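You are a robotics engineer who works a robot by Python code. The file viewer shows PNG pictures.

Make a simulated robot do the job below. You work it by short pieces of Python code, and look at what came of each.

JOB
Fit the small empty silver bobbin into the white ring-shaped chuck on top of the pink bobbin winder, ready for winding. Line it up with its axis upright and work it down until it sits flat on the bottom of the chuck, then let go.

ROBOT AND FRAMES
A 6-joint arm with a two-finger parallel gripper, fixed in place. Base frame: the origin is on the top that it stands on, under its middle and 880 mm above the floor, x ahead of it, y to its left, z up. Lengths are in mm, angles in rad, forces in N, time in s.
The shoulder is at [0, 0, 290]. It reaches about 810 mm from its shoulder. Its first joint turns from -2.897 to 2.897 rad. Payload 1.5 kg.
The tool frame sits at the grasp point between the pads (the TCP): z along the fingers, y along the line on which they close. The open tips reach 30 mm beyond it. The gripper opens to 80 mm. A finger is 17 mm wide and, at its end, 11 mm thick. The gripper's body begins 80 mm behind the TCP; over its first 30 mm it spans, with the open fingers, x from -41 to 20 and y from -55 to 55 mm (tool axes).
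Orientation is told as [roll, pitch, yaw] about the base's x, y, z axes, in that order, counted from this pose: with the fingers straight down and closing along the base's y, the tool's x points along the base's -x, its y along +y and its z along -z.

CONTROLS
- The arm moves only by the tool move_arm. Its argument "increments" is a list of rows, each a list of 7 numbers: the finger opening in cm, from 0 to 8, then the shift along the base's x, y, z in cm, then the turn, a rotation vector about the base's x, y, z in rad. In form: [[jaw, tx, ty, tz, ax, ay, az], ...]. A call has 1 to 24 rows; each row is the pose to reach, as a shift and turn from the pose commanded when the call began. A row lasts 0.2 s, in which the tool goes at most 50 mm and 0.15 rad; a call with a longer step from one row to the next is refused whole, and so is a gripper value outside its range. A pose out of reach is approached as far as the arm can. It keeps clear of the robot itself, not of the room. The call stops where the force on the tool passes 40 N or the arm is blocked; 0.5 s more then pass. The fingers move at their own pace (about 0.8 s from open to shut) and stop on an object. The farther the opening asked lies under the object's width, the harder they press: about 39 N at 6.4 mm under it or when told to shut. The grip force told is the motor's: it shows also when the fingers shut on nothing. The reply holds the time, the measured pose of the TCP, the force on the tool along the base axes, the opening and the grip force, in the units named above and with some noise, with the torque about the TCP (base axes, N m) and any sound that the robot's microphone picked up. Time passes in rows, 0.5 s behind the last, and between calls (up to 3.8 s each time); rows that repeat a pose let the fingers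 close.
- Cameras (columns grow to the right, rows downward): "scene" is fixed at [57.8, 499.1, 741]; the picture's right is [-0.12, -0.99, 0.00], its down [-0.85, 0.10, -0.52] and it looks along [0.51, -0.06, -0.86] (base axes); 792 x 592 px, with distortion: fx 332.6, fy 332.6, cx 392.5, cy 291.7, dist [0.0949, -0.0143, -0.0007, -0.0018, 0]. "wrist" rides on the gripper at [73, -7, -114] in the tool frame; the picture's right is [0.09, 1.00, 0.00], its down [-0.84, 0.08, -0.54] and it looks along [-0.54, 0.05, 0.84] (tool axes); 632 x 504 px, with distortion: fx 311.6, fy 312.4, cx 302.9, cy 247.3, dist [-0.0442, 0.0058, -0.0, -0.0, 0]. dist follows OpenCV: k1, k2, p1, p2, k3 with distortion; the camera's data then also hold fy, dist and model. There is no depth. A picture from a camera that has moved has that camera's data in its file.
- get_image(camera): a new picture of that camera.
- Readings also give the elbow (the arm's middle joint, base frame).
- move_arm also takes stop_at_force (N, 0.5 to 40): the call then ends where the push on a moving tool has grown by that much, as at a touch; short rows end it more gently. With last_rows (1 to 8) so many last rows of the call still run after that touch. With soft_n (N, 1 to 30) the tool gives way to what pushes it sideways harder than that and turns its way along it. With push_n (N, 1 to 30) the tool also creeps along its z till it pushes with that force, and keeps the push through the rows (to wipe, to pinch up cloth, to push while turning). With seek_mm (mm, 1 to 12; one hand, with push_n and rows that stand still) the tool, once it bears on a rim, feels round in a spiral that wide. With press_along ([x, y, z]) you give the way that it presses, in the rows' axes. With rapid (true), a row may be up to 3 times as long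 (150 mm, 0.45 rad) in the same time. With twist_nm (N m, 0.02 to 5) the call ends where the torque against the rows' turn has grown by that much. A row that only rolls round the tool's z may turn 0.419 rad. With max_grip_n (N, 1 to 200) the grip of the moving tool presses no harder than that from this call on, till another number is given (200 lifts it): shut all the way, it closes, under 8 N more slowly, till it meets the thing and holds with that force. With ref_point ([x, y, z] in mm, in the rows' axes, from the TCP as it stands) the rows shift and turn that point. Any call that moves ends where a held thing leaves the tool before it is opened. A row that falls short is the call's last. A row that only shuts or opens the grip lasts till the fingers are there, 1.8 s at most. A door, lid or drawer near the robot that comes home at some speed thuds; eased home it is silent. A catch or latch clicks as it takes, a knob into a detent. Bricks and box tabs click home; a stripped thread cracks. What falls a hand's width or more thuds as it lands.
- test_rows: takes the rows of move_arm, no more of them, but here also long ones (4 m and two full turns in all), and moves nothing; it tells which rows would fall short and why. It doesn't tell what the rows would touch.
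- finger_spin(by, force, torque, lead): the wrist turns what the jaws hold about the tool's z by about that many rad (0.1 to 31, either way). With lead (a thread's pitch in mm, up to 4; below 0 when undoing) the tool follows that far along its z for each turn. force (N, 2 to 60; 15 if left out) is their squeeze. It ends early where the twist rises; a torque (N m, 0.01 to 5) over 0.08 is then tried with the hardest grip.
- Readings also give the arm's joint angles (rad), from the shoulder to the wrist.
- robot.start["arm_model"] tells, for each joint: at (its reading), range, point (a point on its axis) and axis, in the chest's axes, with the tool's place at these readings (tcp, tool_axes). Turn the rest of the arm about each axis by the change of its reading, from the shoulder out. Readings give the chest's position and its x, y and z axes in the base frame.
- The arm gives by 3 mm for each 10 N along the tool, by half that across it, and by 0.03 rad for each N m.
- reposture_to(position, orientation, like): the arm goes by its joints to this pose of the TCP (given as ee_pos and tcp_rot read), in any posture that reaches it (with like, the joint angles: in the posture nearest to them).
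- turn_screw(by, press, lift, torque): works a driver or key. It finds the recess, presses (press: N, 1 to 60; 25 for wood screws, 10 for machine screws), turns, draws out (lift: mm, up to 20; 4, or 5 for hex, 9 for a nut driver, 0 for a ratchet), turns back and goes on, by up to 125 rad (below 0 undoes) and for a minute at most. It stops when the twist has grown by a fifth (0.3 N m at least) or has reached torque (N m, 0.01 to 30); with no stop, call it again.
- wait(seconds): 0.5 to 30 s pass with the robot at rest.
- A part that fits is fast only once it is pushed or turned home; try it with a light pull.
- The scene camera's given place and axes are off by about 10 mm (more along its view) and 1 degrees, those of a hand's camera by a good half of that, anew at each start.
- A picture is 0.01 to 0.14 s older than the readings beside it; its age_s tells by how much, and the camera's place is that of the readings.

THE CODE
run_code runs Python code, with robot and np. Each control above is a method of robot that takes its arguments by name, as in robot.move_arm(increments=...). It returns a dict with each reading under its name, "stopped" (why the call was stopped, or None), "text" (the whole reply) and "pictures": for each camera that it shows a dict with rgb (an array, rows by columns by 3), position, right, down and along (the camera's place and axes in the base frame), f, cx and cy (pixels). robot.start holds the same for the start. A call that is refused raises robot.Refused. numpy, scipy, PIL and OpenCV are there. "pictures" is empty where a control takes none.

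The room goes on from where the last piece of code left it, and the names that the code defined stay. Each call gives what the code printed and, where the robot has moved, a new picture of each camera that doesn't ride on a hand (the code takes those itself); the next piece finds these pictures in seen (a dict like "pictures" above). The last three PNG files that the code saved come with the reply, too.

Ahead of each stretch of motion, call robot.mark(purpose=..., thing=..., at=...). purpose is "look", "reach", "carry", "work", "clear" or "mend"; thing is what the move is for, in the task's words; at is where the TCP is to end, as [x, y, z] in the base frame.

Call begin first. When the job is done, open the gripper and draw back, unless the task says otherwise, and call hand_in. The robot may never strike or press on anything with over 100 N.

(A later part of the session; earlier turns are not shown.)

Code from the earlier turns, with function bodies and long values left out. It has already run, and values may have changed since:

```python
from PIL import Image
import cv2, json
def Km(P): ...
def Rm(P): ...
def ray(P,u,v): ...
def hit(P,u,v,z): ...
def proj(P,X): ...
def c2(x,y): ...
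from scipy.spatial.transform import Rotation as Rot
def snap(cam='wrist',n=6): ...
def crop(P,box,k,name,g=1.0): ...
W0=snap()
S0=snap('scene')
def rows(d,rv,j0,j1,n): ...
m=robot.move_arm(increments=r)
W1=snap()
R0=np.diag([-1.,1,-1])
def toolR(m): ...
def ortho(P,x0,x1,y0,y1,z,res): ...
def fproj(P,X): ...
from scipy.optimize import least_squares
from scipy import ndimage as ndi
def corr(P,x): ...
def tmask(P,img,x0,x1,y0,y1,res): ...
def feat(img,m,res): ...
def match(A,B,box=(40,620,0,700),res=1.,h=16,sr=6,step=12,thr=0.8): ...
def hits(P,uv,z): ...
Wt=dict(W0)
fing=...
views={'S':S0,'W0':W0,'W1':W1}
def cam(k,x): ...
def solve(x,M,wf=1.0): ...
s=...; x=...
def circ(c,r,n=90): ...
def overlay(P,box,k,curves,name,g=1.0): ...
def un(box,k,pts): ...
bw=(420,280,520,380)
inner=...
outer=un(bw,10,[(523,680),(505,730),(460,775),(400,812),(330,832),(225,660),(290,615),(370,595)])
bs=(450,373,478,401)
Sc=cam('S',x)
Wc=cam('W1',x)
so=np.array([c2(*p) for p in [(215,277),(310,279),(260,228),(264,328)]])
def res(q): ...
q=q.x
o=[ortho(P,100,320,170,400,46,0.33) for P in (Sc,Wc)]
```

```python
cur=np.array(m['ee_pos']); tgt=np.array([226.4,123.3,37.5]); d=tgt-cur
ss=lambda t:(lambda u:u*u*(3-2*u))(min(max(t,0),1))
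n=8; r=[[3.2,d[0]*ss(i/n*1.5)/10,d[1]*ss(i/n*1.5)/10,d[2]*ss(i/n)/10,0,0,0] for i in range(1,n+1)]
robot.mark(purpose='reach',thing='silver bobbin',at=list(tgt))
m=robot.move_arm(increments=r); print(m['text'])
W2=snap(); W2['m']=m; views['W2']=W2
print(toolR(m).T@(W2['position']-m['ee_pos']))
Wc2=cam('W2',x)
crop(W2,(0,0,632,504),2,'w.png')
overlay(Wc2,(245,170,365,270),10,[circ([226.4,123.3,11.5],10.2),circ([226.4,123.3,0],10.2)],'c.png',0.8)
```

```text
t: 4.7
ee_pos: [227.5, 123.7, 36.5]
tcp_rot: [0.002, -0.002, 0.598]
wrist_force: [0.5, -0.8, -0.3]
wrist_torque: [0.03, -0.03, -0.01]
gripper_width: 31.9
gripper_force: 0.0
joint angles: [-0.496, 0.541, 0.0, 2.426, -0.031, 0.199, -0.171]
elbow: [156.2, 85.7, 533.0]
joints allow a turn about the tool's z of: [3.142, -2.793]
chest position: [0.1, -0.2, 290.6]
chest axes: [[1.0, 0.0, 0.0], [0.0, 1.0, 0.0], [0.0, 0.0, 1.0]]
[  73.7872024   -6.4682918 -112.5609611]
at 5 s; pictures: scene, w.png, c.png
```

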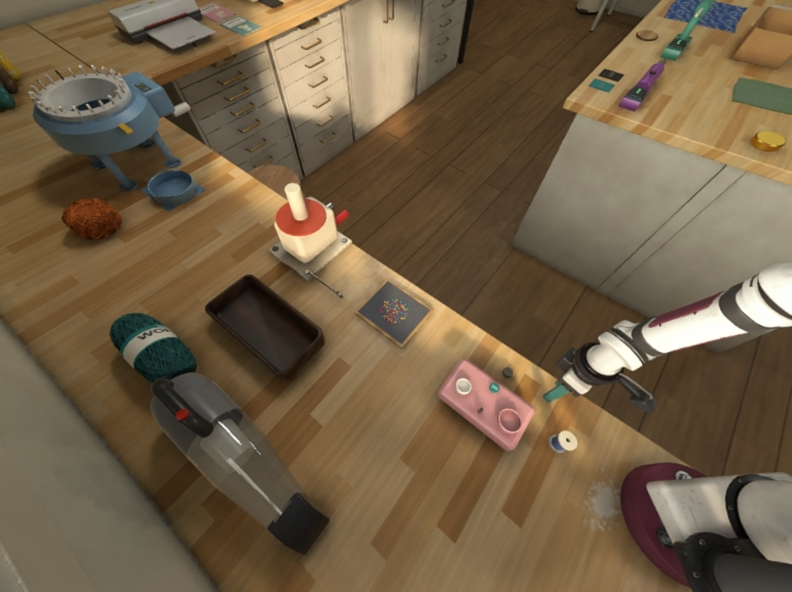

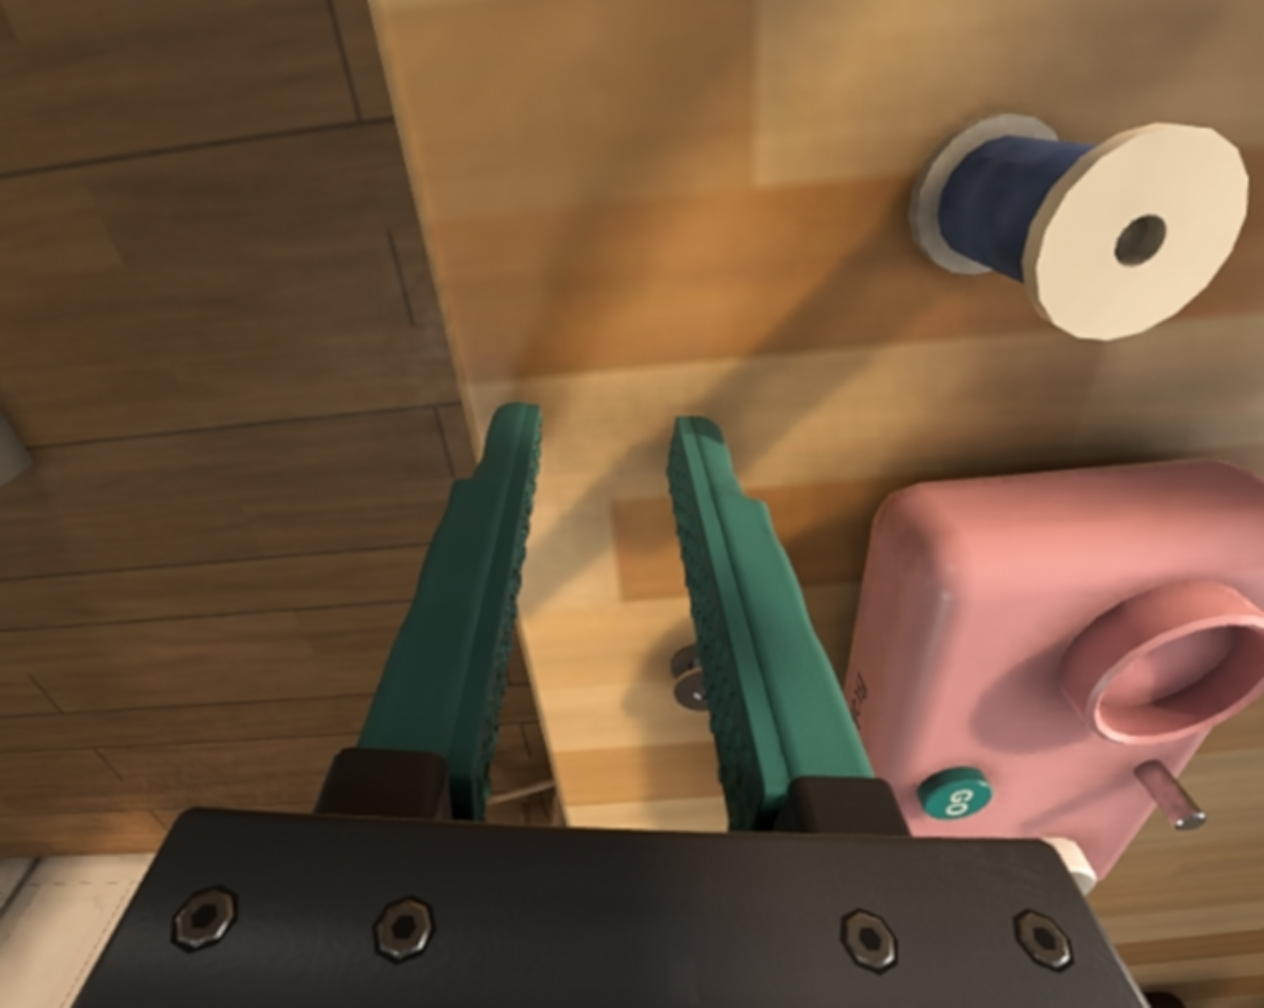

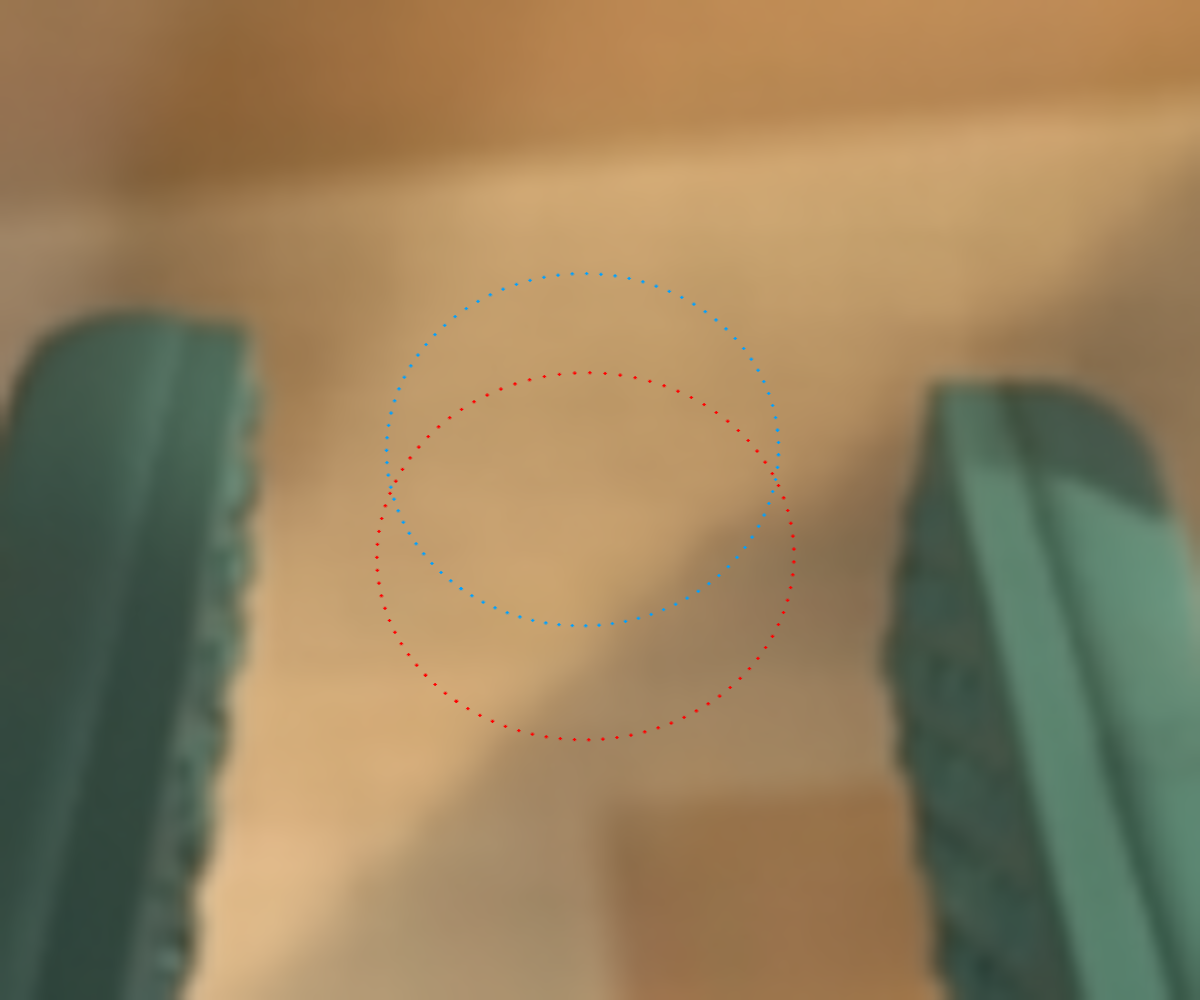

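```python
S2=snap('scene'); views['S2']=S2; Sc2=cam('S2',x)
crop(S2,(470,345,550,415),12,'a.png')
crop(W2,(315,305,385,370),14,'b.png',0.8)
print(hit(Sc2,508,372.5,6))
for sr in (5,):
    M={(a,b):match(cam(a,x),cam(b,x),sr=sr) for a,b in [('S','W0'),('S','W1'),('W0','W1'),('W1','W2'),('S','W2')]}
    print({k:(len(v),np.median([q[2] for q in v],0).round(2) if v else 0,np.std([q[2] for q in v],0).round(2) if v else 0) for k,v in M.items()})
    s=solve(x,M); x2=s.x; print(x2.round(4), s.fun[13:27].round(1))
o=[ortho(P,190,330,160,320,0,0.2) for P in (Sc2,Wc2)]
Image.fromarray(np.clip(np.hstack(o),0,255).astype(np.uint8)).save('c.png')
```

```text
[274.34648346 204.82632158   6.        ]
{('S', 'W0'): (80, array([-0.04, -0.12]), array([0.52, 0.55])), ('S', 'W1'): (159, array([-0.03,  0.1 ]), array([0.4 , 0.42])), ('W0', 'W1'): (44, array([ 0.12, -0.09]), array([0.33, 0.3 ])), ('W1', 'W2'): (22, array([-0.51, -1.77]), array([0.97, 1.03])), ('S', 'W2'): (4, array([-1.91, -2.16]), array([1.2 , 1.39]))}
[-1.27120e+00 -2.09950e+00  2.34270e+00 -8.00000e-04 -7.40000e-03
 -6.00000e-03 -3.66100e-01  2.49880e+00  1.60193e+01 -1.09000e-02
 -1.08000e-02  2.09000e-02  9.82300e-01] [-0.3 -0.7 -0.9  0.  -0.5 -0.7 -0.8  0.6  0.1 -1.2 -0.3 -1.2 -0.3  0.7]
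at 5 s; pictures: a.png, b.png, c.png
```

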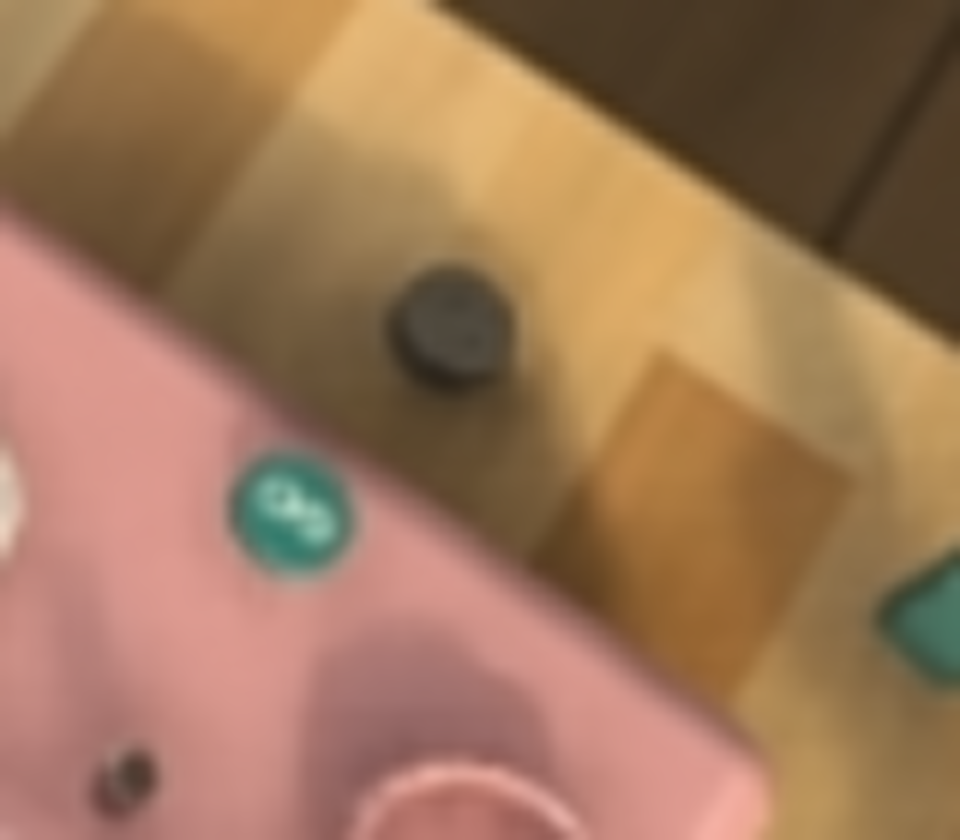

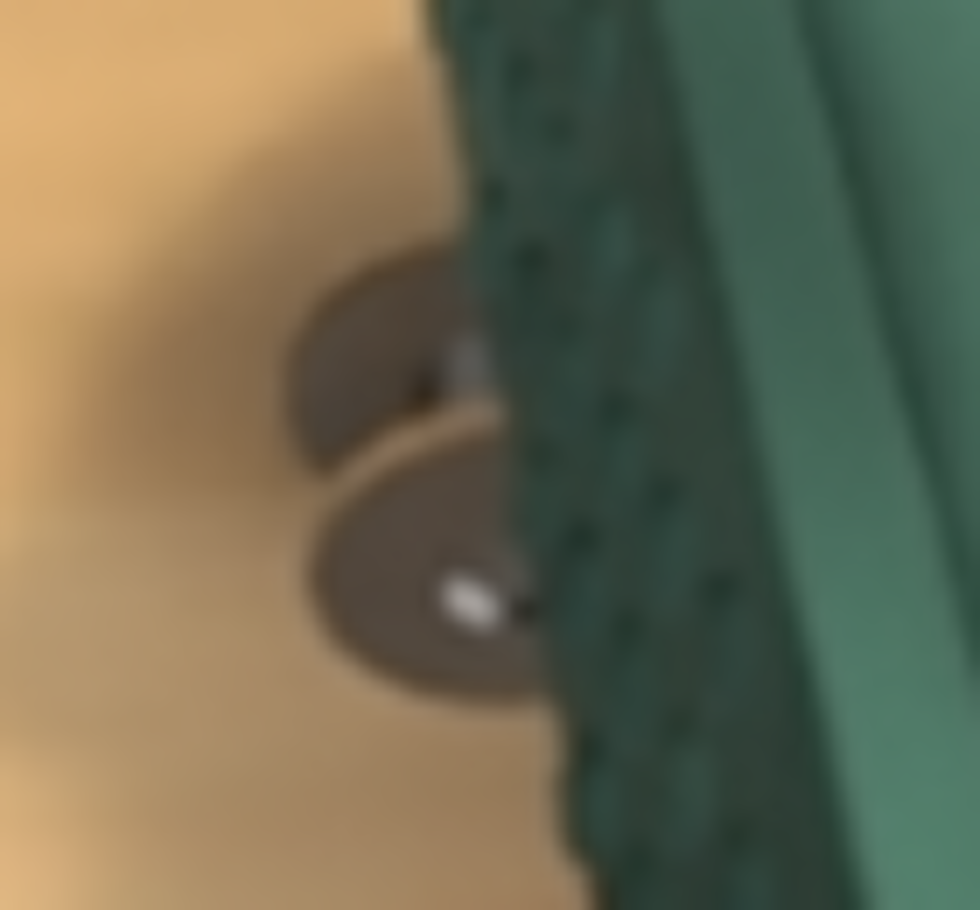

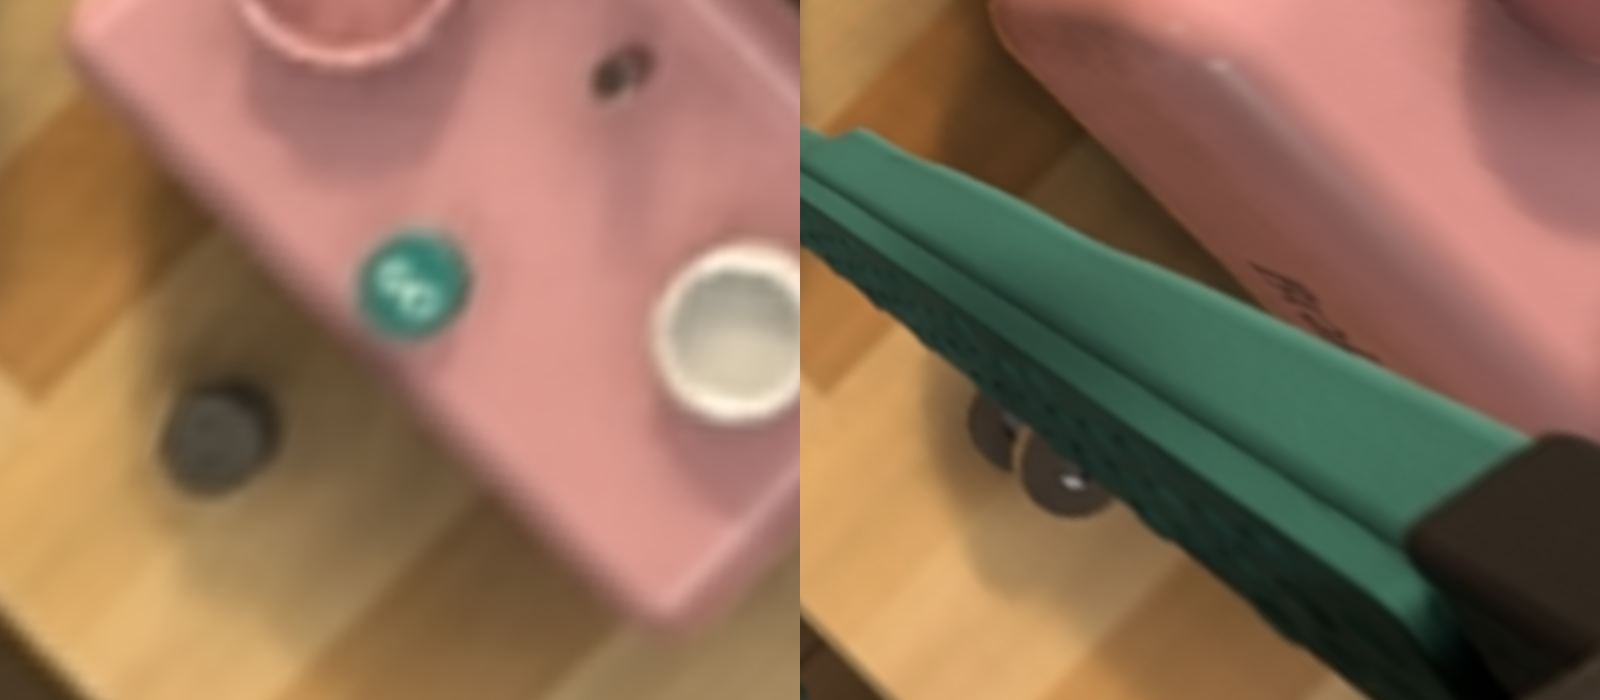

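```python
cur=np.array([226.9,123.4,37.0]); tgt=np.array([275.0,204.5,54.]); d=tgt-cur
n=7; r=[[3.2,d[0]*ss(i/n)/10,d[1]*ss(i/n)/10,d[2]*ss(i/n*2)/10,0,0,0] for i in range(1,n+1)]
robot.mark(purpose='reach',thing='silver bobbin',at=list(tgt))
m=robot.move_arm(increments=r); print(m['text']); cmd=tgt.copy()
W3=snap(); W3['m']=m; views['W3']=W3
print(toolR(m).T@(W3['position']-m['ee_pos']))
Wc3=cam('W3',x)
crop(W3,(0,0,632,504),2,'w.png')
overlay(Wc3,(245,160,365,260),10,[circ([275,204.5,11.5],10.2),circ([275,204.5,0],10.2)],'c.png',0.8)
```

```text
t: 6.4
ee_pos: [276.4, 205.6, 54.0]
tcp_rot: [0.0, -0.002, 0.598]
wrist_force: [0.3, 0.1, 0.2]
wrist_torque: [0.01, -0.01, 0.01]
gripper_width: 31.9
gripper_force: 0.0
joint angles: [-0.637, 0.609, 0.0, 2.089, -0.124, 0.511, -0.098]
elbow: [159.6, 119.2, 518.1]
joints allow a turn about the tool's z of: [3.142, -2.793]
chest position: [0.1, -0.2, 290.6]
chest axes: [[1.0, 0.0, 0.0], [0.0, 1.0, 0.0], [0.0, 0.0, 1.0]]
[  73.2869209    -6.67065793 -112.94679964]
at 6 s; pictures: scene, w.png, c.png
```

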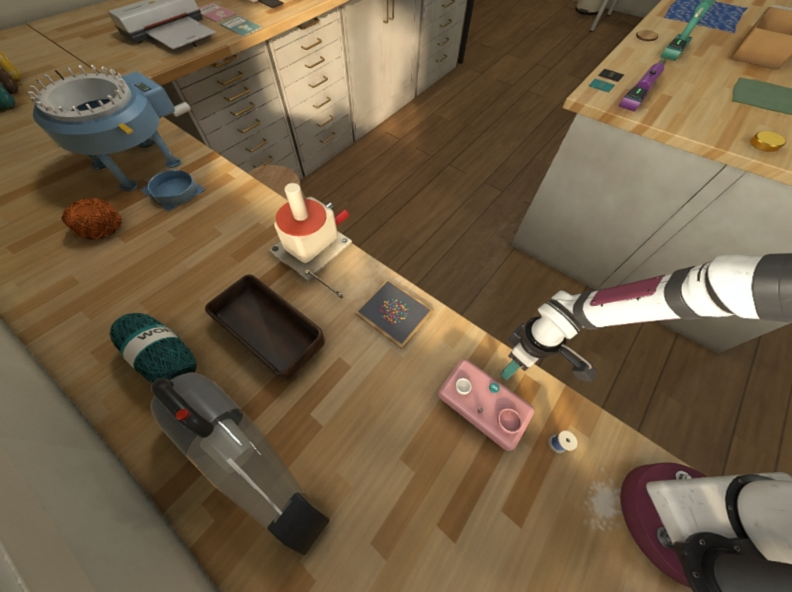

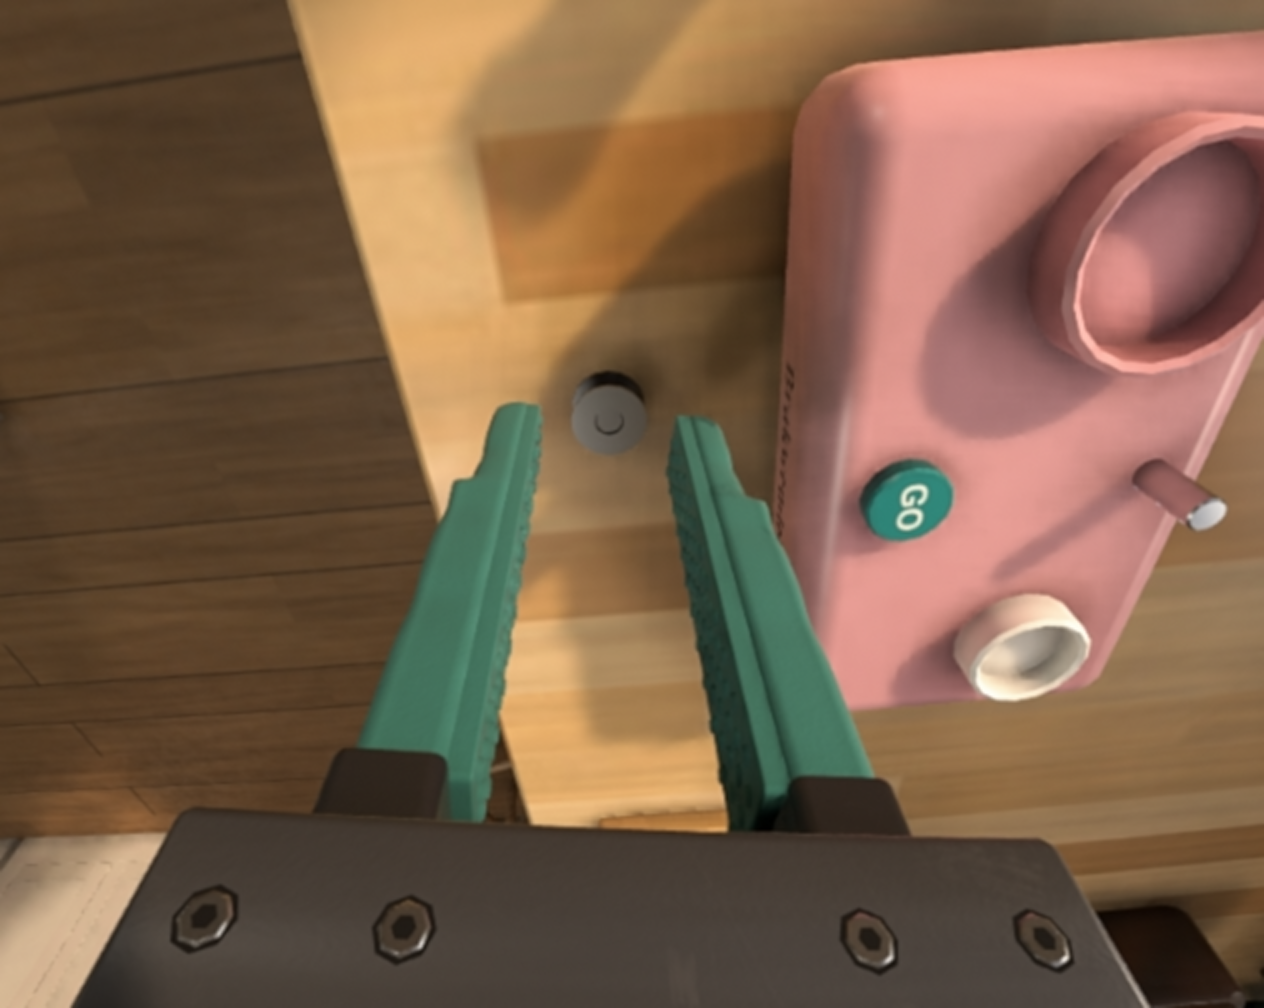

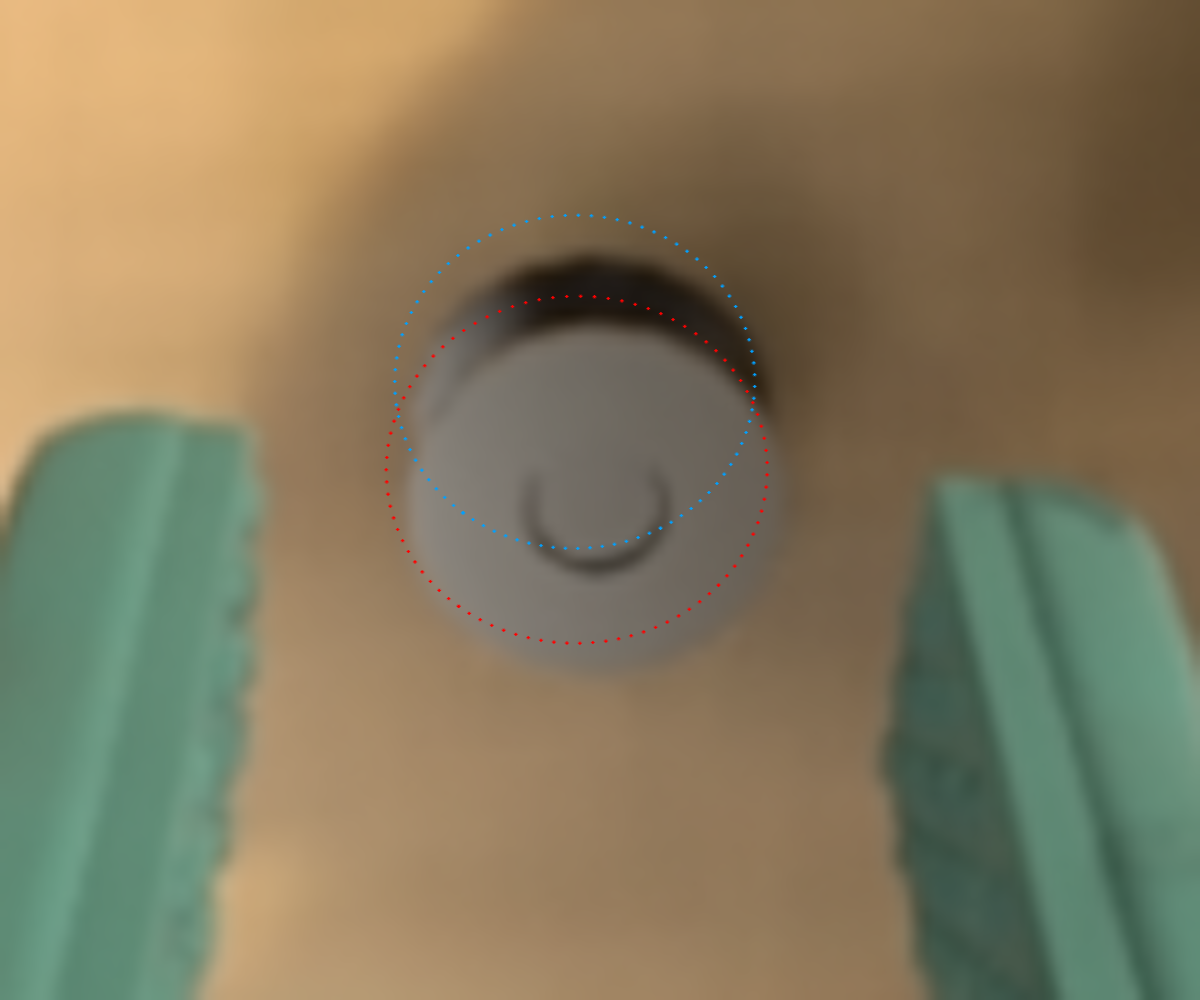

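```python
def cam2(k,x):
    if k[0]=='S': return corr(views[k],x[6:12])
    Q=corr(views[k],x[:6]); i=int(k[1:]); e=x[13+6*i:19+6*i]
    if len(e)==6:
        Q['position']=Q['position']+e[:3]; Q['right'],Q['down'],Q['along']=Rm(Q)@Rot.from_rotvec(e[3:]).as_matrix().T
    return Q
def solve2(x,M,wf=1.0,sp=0.7,srot=0.0015,extra=None):
    nv=(len(x)-13)//6
    def res(x):
        r=[x[:3]/4,x[3:6]/0.008,x[6:9]/10,x[9:12]/0.015,[x[12]/0.7]]
        Q=corr(Wt,x[:6]); F=np.array([f[0] for f in fing],float); F[:,1]+=np.sign(F[:,1])*x[12]
        r.append(((fproj(Q,F)-np.array([f[1] for f in fing]))*wf).ravel())
        r.append(x[13:]/np.array(([sp]*3+[srot]*3)*nv))
        for (a,b),mm in M.items():
            if not mm: continue
            d=(hits(cam2(a,x),[q[0] for q in mm],0)-hits(cam2(b,x),[q[1] for q in mm],0))[:,:2]
            r.append(np.einsum('nij,nj->ni',np.array([q[3] for q in mm]),d).ravel()/(1.0 if a=='S' else 0.5))
        if extra: r.append(extra(x))
        return np.concatenate(r)
    return least_squares(res,x,loss='soft_l1',x_scale=[1,1,1,.003,.003,.003]*2+[1]+[1,1,1,.003,.003,.003]*nv)
Wt['position']=np.array([73.1,-6.5,-113.7])
fing+= [((8.5,-16,30),tuple(un((245,160),10,(250,428)))),((8.5,16,30),tuple(un((245,160),10,(932,478)))),((-8.5,16,30),tuple(un((245,160),10,(880,755))))]
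X=np.r_[x,np.zeros(24)]
for it in range(2):
    M={(a,b):match(cam2(a,X),cam2(b,X),sr=5,step=12 if a=='S' else 8,h=16 if a=='S' else 12) for a,b in [('S','W0'),('S','W1'),('W0','W1'),('W1','W2'),('W1','W3'),('W2','W3'),('W0','W3')]}
    print({k:(len(v),np.median([q[2] for q in v],0).round(2) if v else 0,np.std([q[2] for q in v],0).round(2) if v else 0) for k,v in M.items()})
    s=solve2(X,M); X=s.x
np.set_printoptions(suppress=True,linewidth=160)
print(X[:13].round(4)); print(X[13:].reshape(-1,6).round(4)); print(s.fun[13:33].round(1))
for k in ['W0','W1','W2','W3']:
    P=views[k]; print(k,'ee-based minus given',(P['m']['ee_pos']+toolR(P['m'])@Wt['position']-P['position']).round(2))
crop(W3,(465,285,555,360),13,'a.png',1.6)
crop(W3,(275,175,335,235),16,'b.png',0.8)
```

```text
{('S', 'W0'): (80, array([-0.04, -0.12]), array([0.52, 0.55])), ('S', 'W1'): (159, array([-0.03,  0.1 ]), array([0.4 , 0.42])), ('W0', 'W1'): (140, array([ 0.1 , -0.06]), array([0.38, 0.33])), ('W1', 'W2'): (83, array([-0.7 , -1.94]), array([1.13, 1.07])), ('W1', 'W3'): (157, array([-0.15, -1.43]), array([0.72, 1.27])), ('W2', 'W3'): (12, array([1.62, 2.55]), array([0.65, 0.72])), ('W0', 'W3'): (115, array([-0.78, -1.25]), array([0.52, 0.92]))}
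{('S', 'W0'): (86, array([-0.14, -0.04]), array([0.53, 0.61])), ('S', 'W1'): (162, array([0.  , 0.07]), array([0.41, 0.45])), ('W0', 'W1'): (134, array([ 0.04, -0.03]), array([0.34, 0.3 ])), ('W1', 'W2'): (130, array([0.03, 0.15]), array([0.73, 1.04])), ('W1', 'W3'): (159, array([ 0.02, -0.14]), array([0.64, 0.58])), ('W2', 'W3'): (51, array([ 0.04, -1.61]), array([0.47, 1.02])), ('W0', 'W3'): (111, array([-0.07,  0.06]), array([0.42, 0.47]))}
[-1.3263 -2.2594  2.0281  0.002  -0.006  -0.007   2.1042  1.3184 16.8681 -0.0104 -0.0087  0.0188  0.908 ]
[[ 0.2639 -0.2805 -0.3271 -0.      0.0011  0.0009]
 [-0.0807  0.253  -0.803  -0.0008  0.0007 -0.0006]
 [ 0.0468  0.7285  0.6228  0.0019 -0.0024  0.0003]
 [-0.2418 -0.6351  0.2861  0.0004  0.0001 -0.0005]]
[ 0.  -0.2 -0.5  0.6 -0.2 -0.3 -0.6  0.9  0.5 -0.7 -0.2 -0.8 -0.1  1.   0.2 -0.8  0.1 -0.5  0.5  1.2]
W0 ee-based minus given [-0.24 -1.01 -1.03]
W1 ee-based minus given [-0.3   0.03 -0.51]
W2 ee-based minus given [0.59 0.36 1.14]
W3 ee-based minus given [0.06 0.25 0.75]
at 6 s; pictures: a.png, b.png
```

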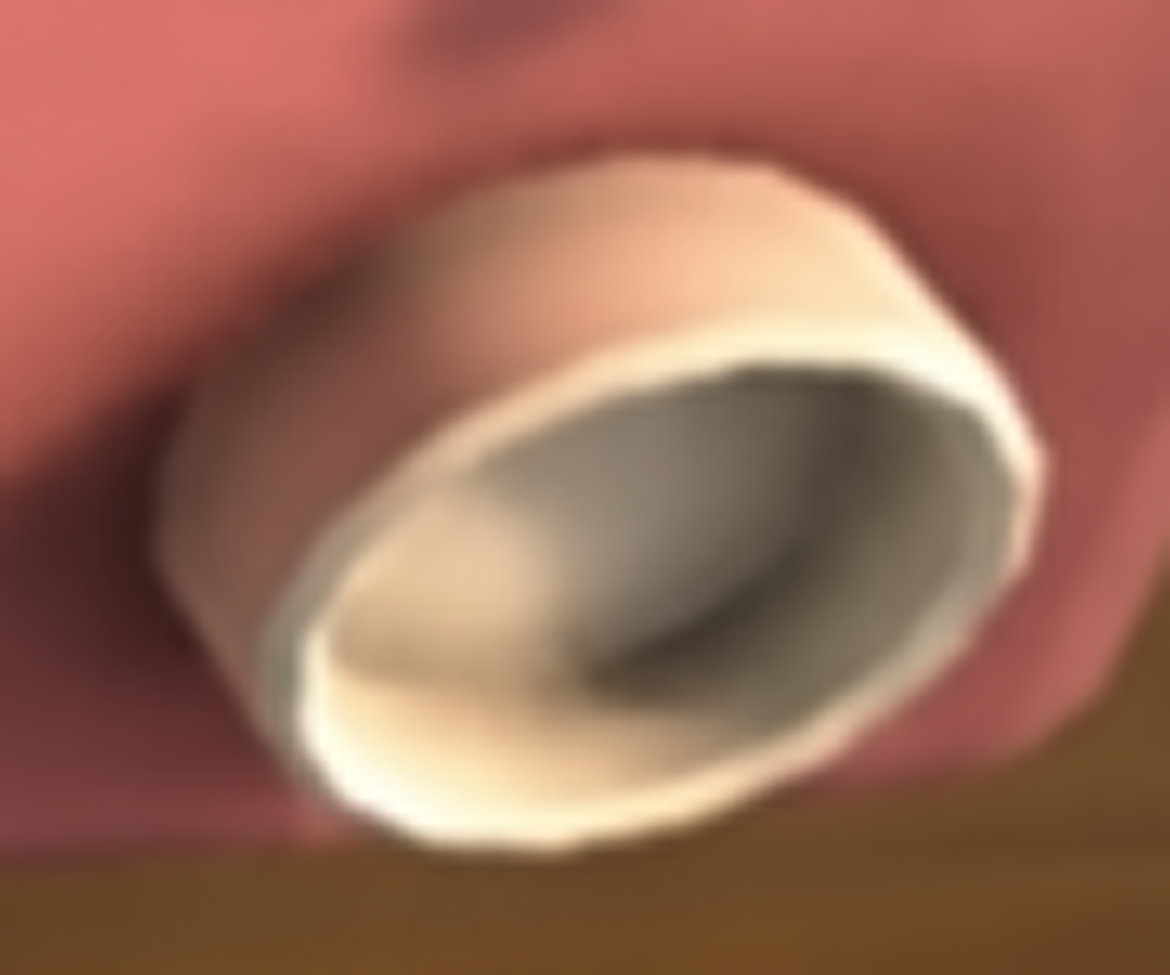

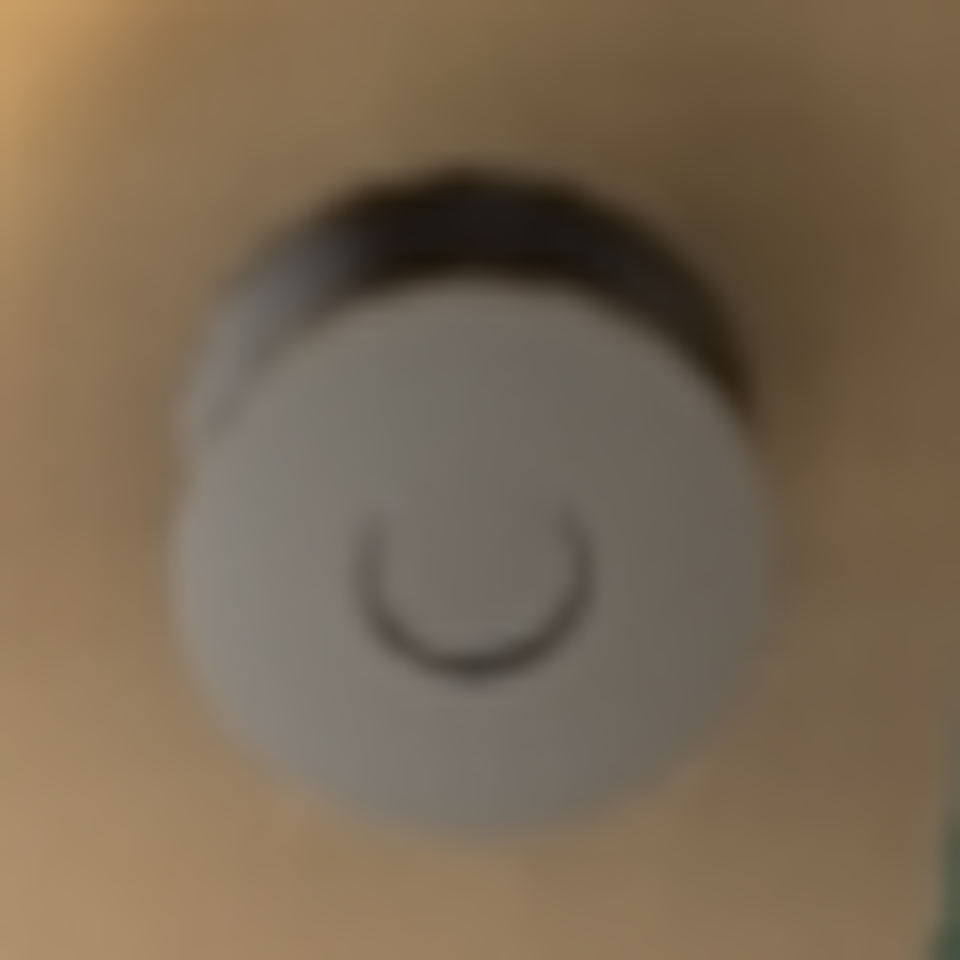

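```python
def eecam(P):
    Q=dict(P); R=toolR(P['m']); Q['position']=np.array(P['m']['ee_pos'])+R@Wt['position']
    Q['right'],Q['down'],Q['along']=Rm(Wt)@R.T; return Q
raw={'W0':W0,'W1':W1,'W2':W2,'W3':W3}
print('given cost',s.cost)
for k in raw: views[k]=eecam(raw[k])
X[13:]=0
s=solve2(X,M); X=s.x; print('ee cost',s.cost)
print(X[:13].round(4)); print(X[13:].reshape(-1,6).round(4)); print(s.fun[13:33].round(1))
C1,C2,C3,Sc=[cam2(k,X) for k in ('W1','W2','W3','S')]
b3=(465,285,555,360)
out3=un(b3,13,[(1047,470),(1030,570),(965,655),(840,755),(700,825),(570,855),(430,850),(320,800),(260,690),(290,590),(430,440),(620,340),(780,310)])
in3=un(b3,13,[(760,365),(880,368),(975,410),(1012,490),(600,400),(480,460),(345,580),(305,660),(305,730)])
fl3=un(b3,13,[(335,668),(430,685),(580,682),(680,650),(790,565),(840,470)])
base3=un(b3,13,[(155,550),(185,400),(300,290),(450,200),(630,155),(770,165)])
def res(q):
    c=q[:2]; z=q[2]; N=lambda P,uv,z:np.linalg.norm(hits(P,uv,z)[:,:2]-c,axis=1)
    return np.concatenate([N(C3,in3,z)-q[3],N(C3,out3,z)-q[4],.5*(N(C1,outer,z)-q[4]),.5*(N(Sc,so,z)-q[5]),N(C3,fl3,q[6])-11,N(C3,base3,q[7])-q[8]])
qq=least_squares(res,[240,320,55,11,14,15,48,45,14]); q=qq.x; print(q.round(2),qq.fun.round(1))
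overlay(C3,b3,13,[circ(q[:3],q[3]),circ(q[:3],q[4]),circ([*q[:2],q[6]],11),circ([*q[:2],q[7]],q[8])],'a.png',1.3)
bb=(275,175,335,235)
top3=un(bb,16,[(480,275),(340,310),(240,405),(168,570),(215,720),(330,812),(480,845),(640,795),(735,700),(780,570),(740,420),(620,305)])
bot3=un(bb,16,[(470,165),(340,200),(230,290),(180,410),(600,195),(700,280),(755,390)])
b2=(315,305,385,370)
top2=un(b2,14,[(305,580),(325,640),(390,685),(490,705),(330,510),(400,455),(480,428)])
bot2=un(b2,14,[(283,390),(305,325),(370,268),(450,240),(300,450)])
def res(b):
    N=lambda P,uv,z,c:np.linalg.norm(hits(P,uv,z)[:,:2]-c,axis=1)-b[3]
    return np.concatenate([N(C3,top3,b[2],b[:2]),N(C3,bot3,0,b[:2]),N(C2,top2,b[2],b[4:6]),N(C2,bot2,0,b[4:6])])
b=least_squares(res,[275,205,11,10,275,205]); print(b.x.round(2),b.fun.round(1)); b=b.x
overlay(C2,b2,14,[circ([*b[4:6],b[2]],b[3]),circ([*b[4:6],0],b[3])],'b.png')
```

```text
given cost 255.2904629891535
ee cost 253.40475328519088
[-1.2258 -2.4275  3.2618  0.002  -0.0051 -0.0092  2.9704  1.181  20.6546 -0.0105 -0.0102  0.0164  0.6832]
[[ 0.1437  0.0228 -0.2146 -0.0004  0.0014  0.0003]
 [ 0.4276  0.2769 -0.1423 -0.0006  0.0009 -0.0006]
 [-0.4083  0.4093  0.0115  0.0008 -0.0017  0.0002]
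 [-0.1743 -1.3129 -0.006   0.0013  0.      0.    ]]
[-0.2  0.  -0.6  1.   0.  -0.5 -0.3  0.9  0.5 -0.6 -0.2 -0.9 -0.1  1.1  0.4 -0.7 -0.1 -0.6  0.4  1.3]
[244.43 321.05  55.26  13.6   15.57  16.19  50.36  45.96  15.61] [-0.4 -0.   0.3  0.4 -0.3 -0.4 -0.1  0.1  0.3 -0.2 -0.1 -0.3 -0.2  0.2  0.1 -0.2 -0.4 -0.1 -0.   0.3  0.7  0.6 -0.2 -0.1  0.   0.4  0.5 -0.7 -0.3 -0.2 -0.3
 -0.1 -0.5  0.9  0.8 -0.3  0.1  0.4 -0.1 -0.6 -0.1  0.2 -0.2  0.   0.1  0. ]
[276.61 206.12  11.11  10.33 276.67 206.52] [ 0.5  0.3 -0.3  0.1  0.2  0.1  0.2 -0.  -0.1  0.   0.1  0.5 -0.1 -0.3 -0.2  0.1 -0.2 -0.3 -0.   0.   0.1 -0.1 -0.2 -0.  -0.2 -0.3 -0.   0.1  0.2  0.1 -0. ]
at 6 s; pictures: a.png, b.png
```

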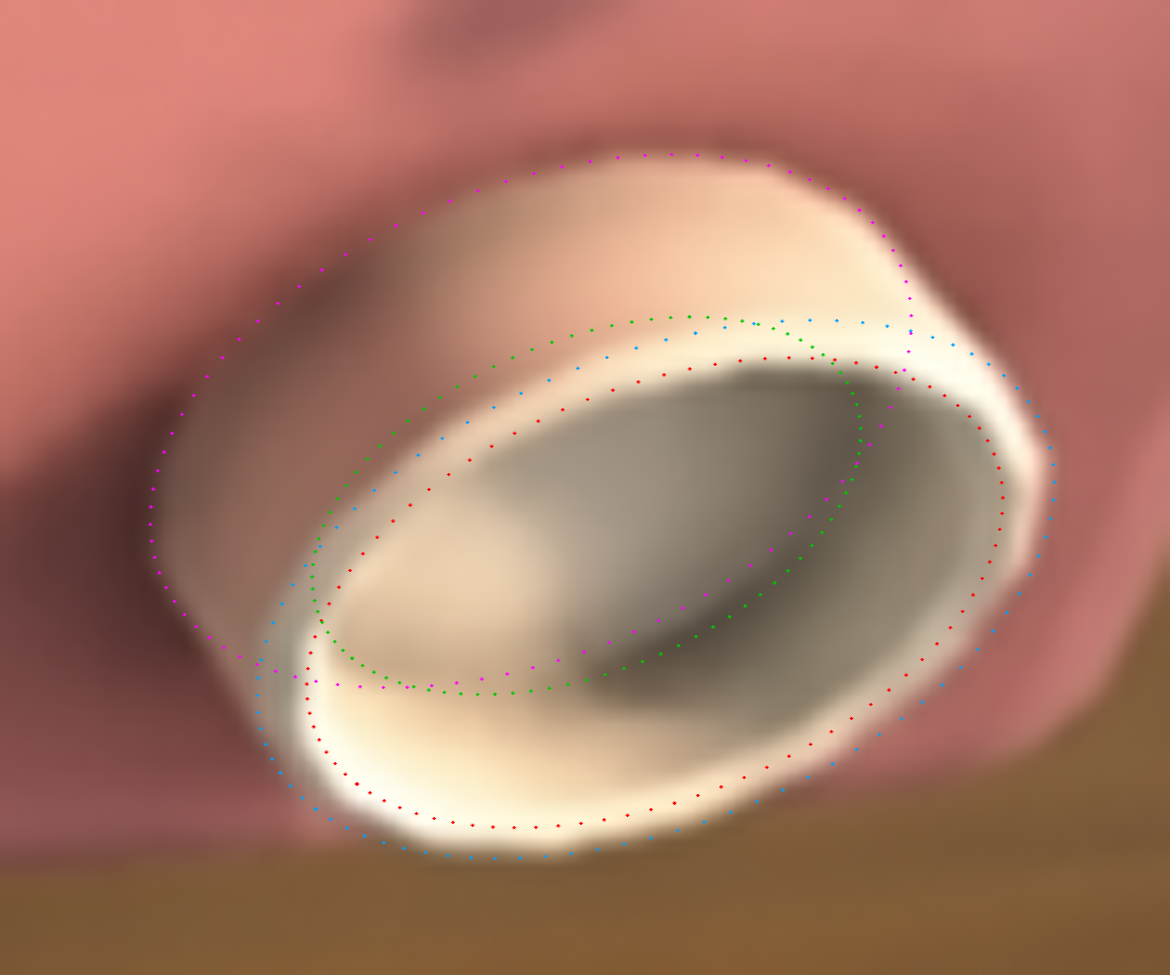

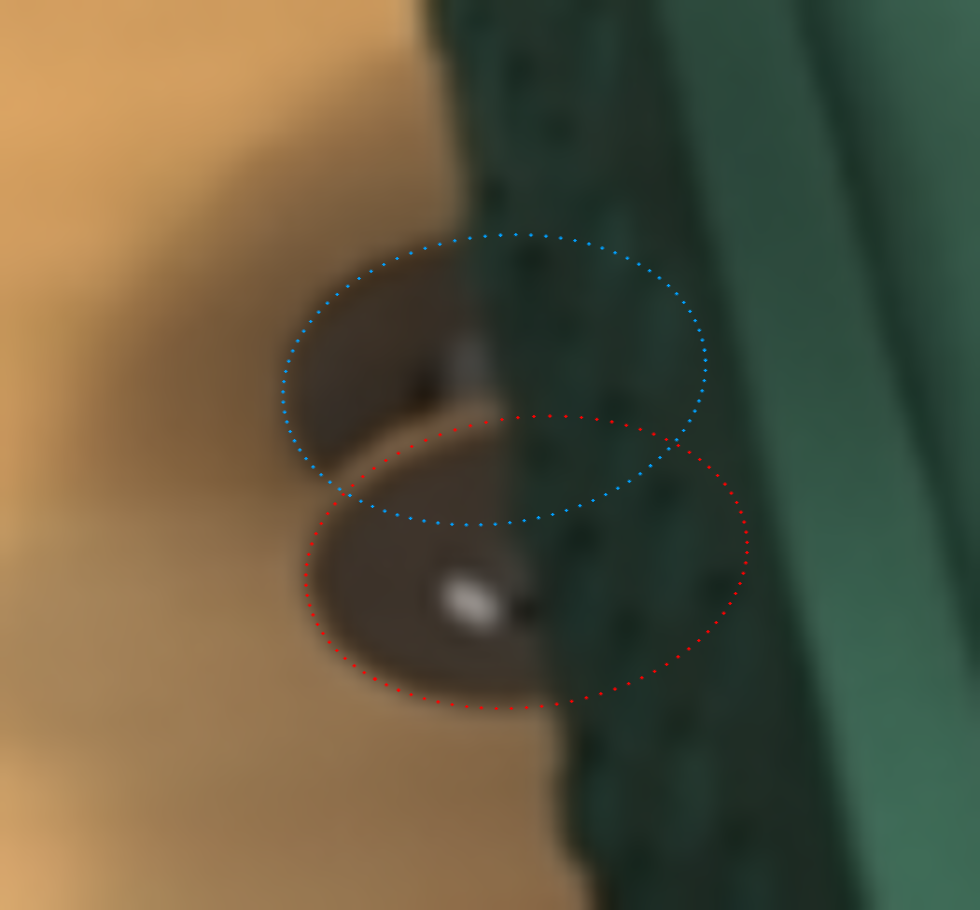

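```python
d=np.array([0.4,1.6,-16.5]); n=4
r=[[3.2,*(d*ss(i/n)/10),0,0,0] for i in range(1,n+1)]+[[0,*(d/10),0,0,0]]
robot.mark(purpose='reach',thing='silver bobbin',at=[276.6,206.2,37.5])
m=robot.move_arm(increments=r,max_grip_n=15); print(m['text'])
W4=snap(); W4['m']=m; raw['W4']=W4; views['W4']=eecam(W4)
C4=cam2('W4',X)
overlay(C4,(245,170,365,270),10,[circ([*b[:2],11.1],10.3),circ([*b[:2],0],10.3)],'c.png',0.8)
```

```text
t: 8.6
ee_pos: [275.1, 204.9, 35.7]
tcp_rot: [0.002, -0.002, 0.598]
wrist_force: [-0.2, 0.0, -0.3]
wrist_torque: [-0.02, 0.02, 0.03]
gripper_width: 19.1
gripper_force: 11.6
joint angles: [-0.639, 0.661, 0.0, 2.084, -0.108, 0.456, -0.082]
elbow: [165.3, 129.0, 507.8]
joints allow a turn about the tool's z of: [2.967, -2.967]
chest position: [0.1, -0.2, 290.6]
chest axes: [[1.0, 0.0, 0.0], [0.0, 1.0, 0.0], [0.0, 0.0, 1.0]]
at 9 s; pictures: scene, c.png
```

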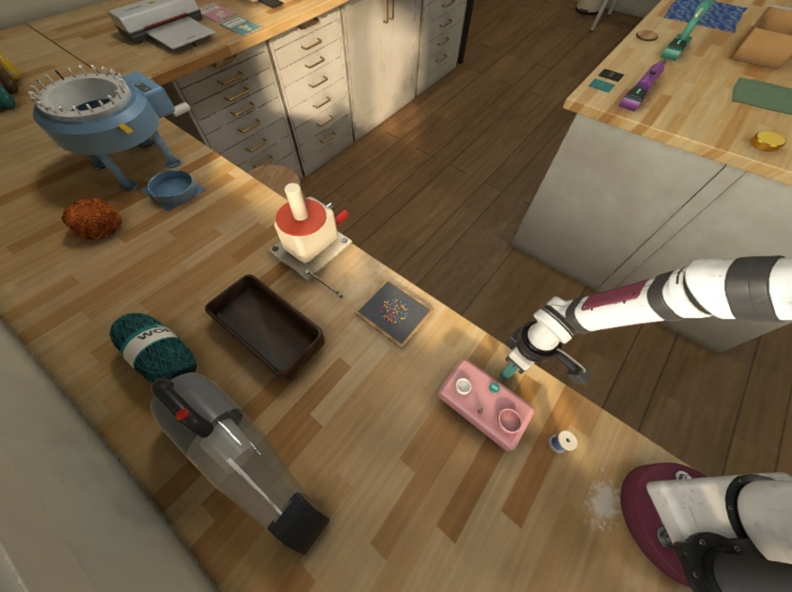

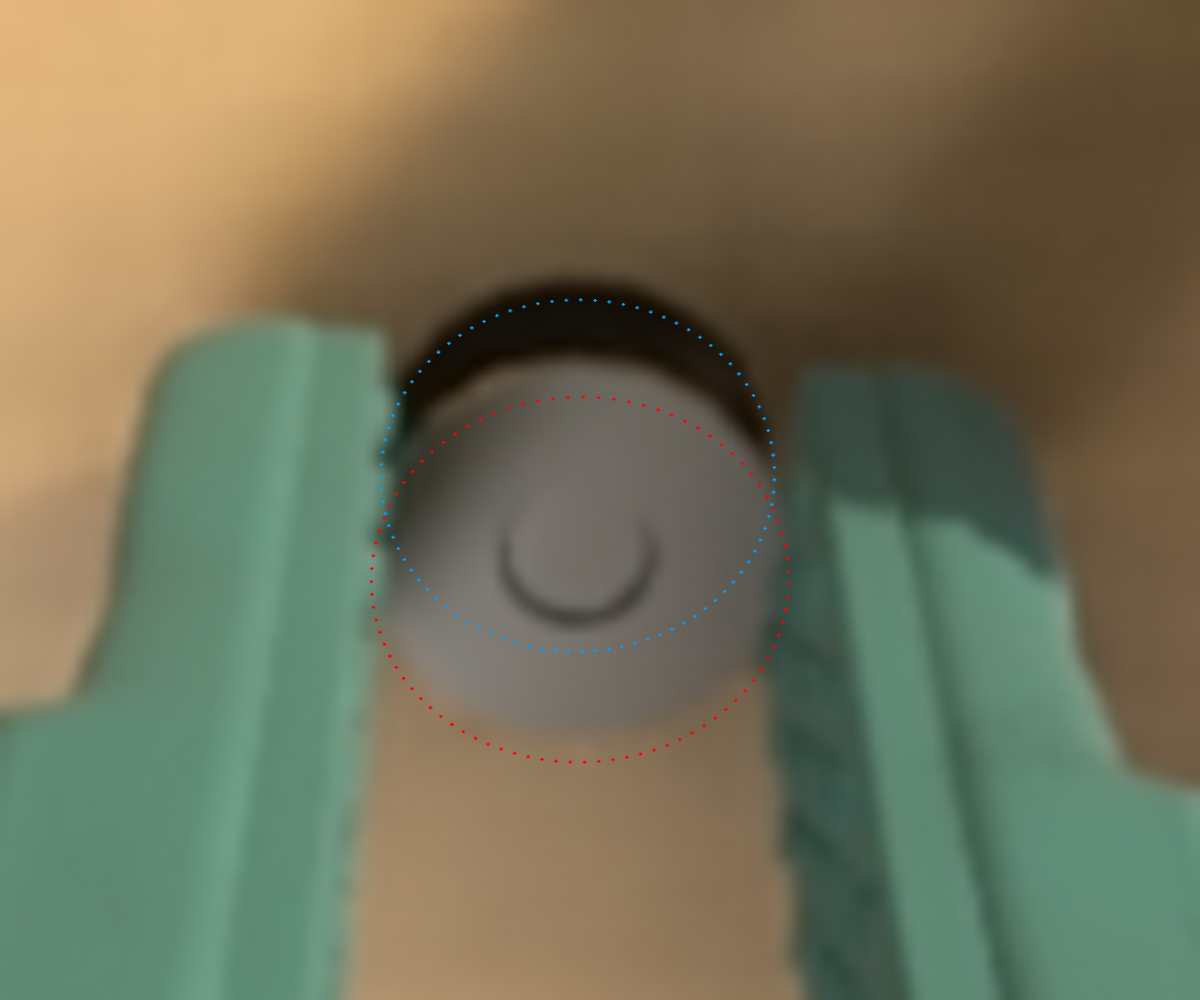

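```python
print(W4['position']-W3['position'], toolR(m).T@(W4['position']-m['ee_pos']))
def tcp_from_cam(P):
    R=Rm(P).T@Rm(Wt); return P['position']-R@Wt['position'], Rot.from_matrix(R@R0).as_euler('xyz')
for k in raw: print(k,*[a.round(4) for a in tcp_from_cam(raw[k])],raw[k]['m']['ee_pos'])
for k in raw: views[k]=raw[k]
X=np.r_[x,np.zeros(30)]
pairs=[('S','W0'),('S','W1'),('W0','W1'),('W1','W2'),('W1','W3'),('W2','W3'),('W0','W3'),('W3','W4'),('W1','W4'),('W0','W4')]
s=solve2(X,M,sp=0.3,srot=0.001); X=s.x
M={(a,b_):match(cam2(a,X),cam2(b_,X),sr=5,step=12 if a=='S' else 8,h=16 if a=='S' else 12,thr=0.8 if a=='S' else 0.9) for a,b_ in pairs}
print({k:(len(v),np.median([q_[2] for q_ in v],0).round(2) if v else 0,np.std([q_[2] for q_ in v],0).round(2) if v else 0) for k,v in M.items()})
s=solve2(X,M,sp=0.3,srot=0.001); X=s.x
print(X[:13].round(4)); print(X[13:].reshape(-1,6).round(4))
o=[ortho(cam2(k,X),150,400,50,330,0,0.6) for k in ('W1','W2','W3','W4')]
Image.fromarray(np.clip(np.vstack([np.hstack(o[:2]),np.hstack(o[2:])]),0,255).astype(np.uint8)).save('o.png')
crop(W4,(0,0,632,504),2,'w.png')
```

```text
[ -0.6   0.6 -16.7] [  71.97331137   -5.761249   -114.55592722]
W0 [391.5361 150.2961 297.8267] [ 0.0002 -0.003  -0.0003] [391.3, 149.4, 296.8]
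W1 [215.4411 130.1673 116.6071] [ 0.0028 -0.004   0.5983] [215.2, 130.1, 116.1]
W2 [226.7977 123.2969  35.2768] [ 0.002  -0.0009  0.5983] [227.5, 123.7, 36.5]
W3 [276.2871 205.5783  53.3128] [ 0.0012 -0.0028  0.599 ] [276.4, 205.6, 54.0]
W4 [275.8626 206.083   36.6538] [ 0.0006 -0.0035  0.5976] [275.1, 204.9, 35.7]
{('S', 'W0'): (80, array([-0.16, -0.02]), array([0.53, 0.59])), ('S', 'W1'): (158, array([0.01, 0.06]), array([0.39, 0.43])), ('W0', 'W1'): (123, array([ 0.04, -0.04]), array([0.3 , 0.28])), ('W1', 'W2'): (106, array([0.  , 0.04]), array([0.66, 0.63])), ('W1', 'W3'): (122, array([ 0.  , -0.05]), array([0.47, 0.45])), ('W2', 'W3'): (34, array([-0.01, -0.07]), array([0.34, 0.35])), ('W0', 'W3'): (102, array([-0.05,  0.09]), array([0.39, 0.46])), ('W3', 'W4'): (133, array([0.14, 0.34]), array([0.44, 0.47])), ('W1', 'W4'): (71, array([0.21, 0.29]), array([0.53, 0.52])), ('W0', 'W4'): (57, array([0.3 , 0.55]), array([0.43, 0.5 ]))}
[-1.6788 -2.2173  1.3318  0.0022 -0.0086 -0.0046  2.2519  2.051  13.3542 -0.0111 -0.0064  0.0213  1.0416]
[[ 0.2022  0.0073  0.0089 -0.     -0.0001  0.0005]
 [-0.1441  0.1624 -0.5901 -0.0017  0.0005 -0.0006]
 [ 0.0466  0.5367  0.4045  0.0014 -0.0031  0.0006]
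 [-0.2943 -0.2255  0.2111 -0.0004 -0.     -0.0006]
 [ 0.1366 -0.3564 -0.1844  0.0007  0.001   0.0003]]
at 9 s; pictures: o.png, w.png
```

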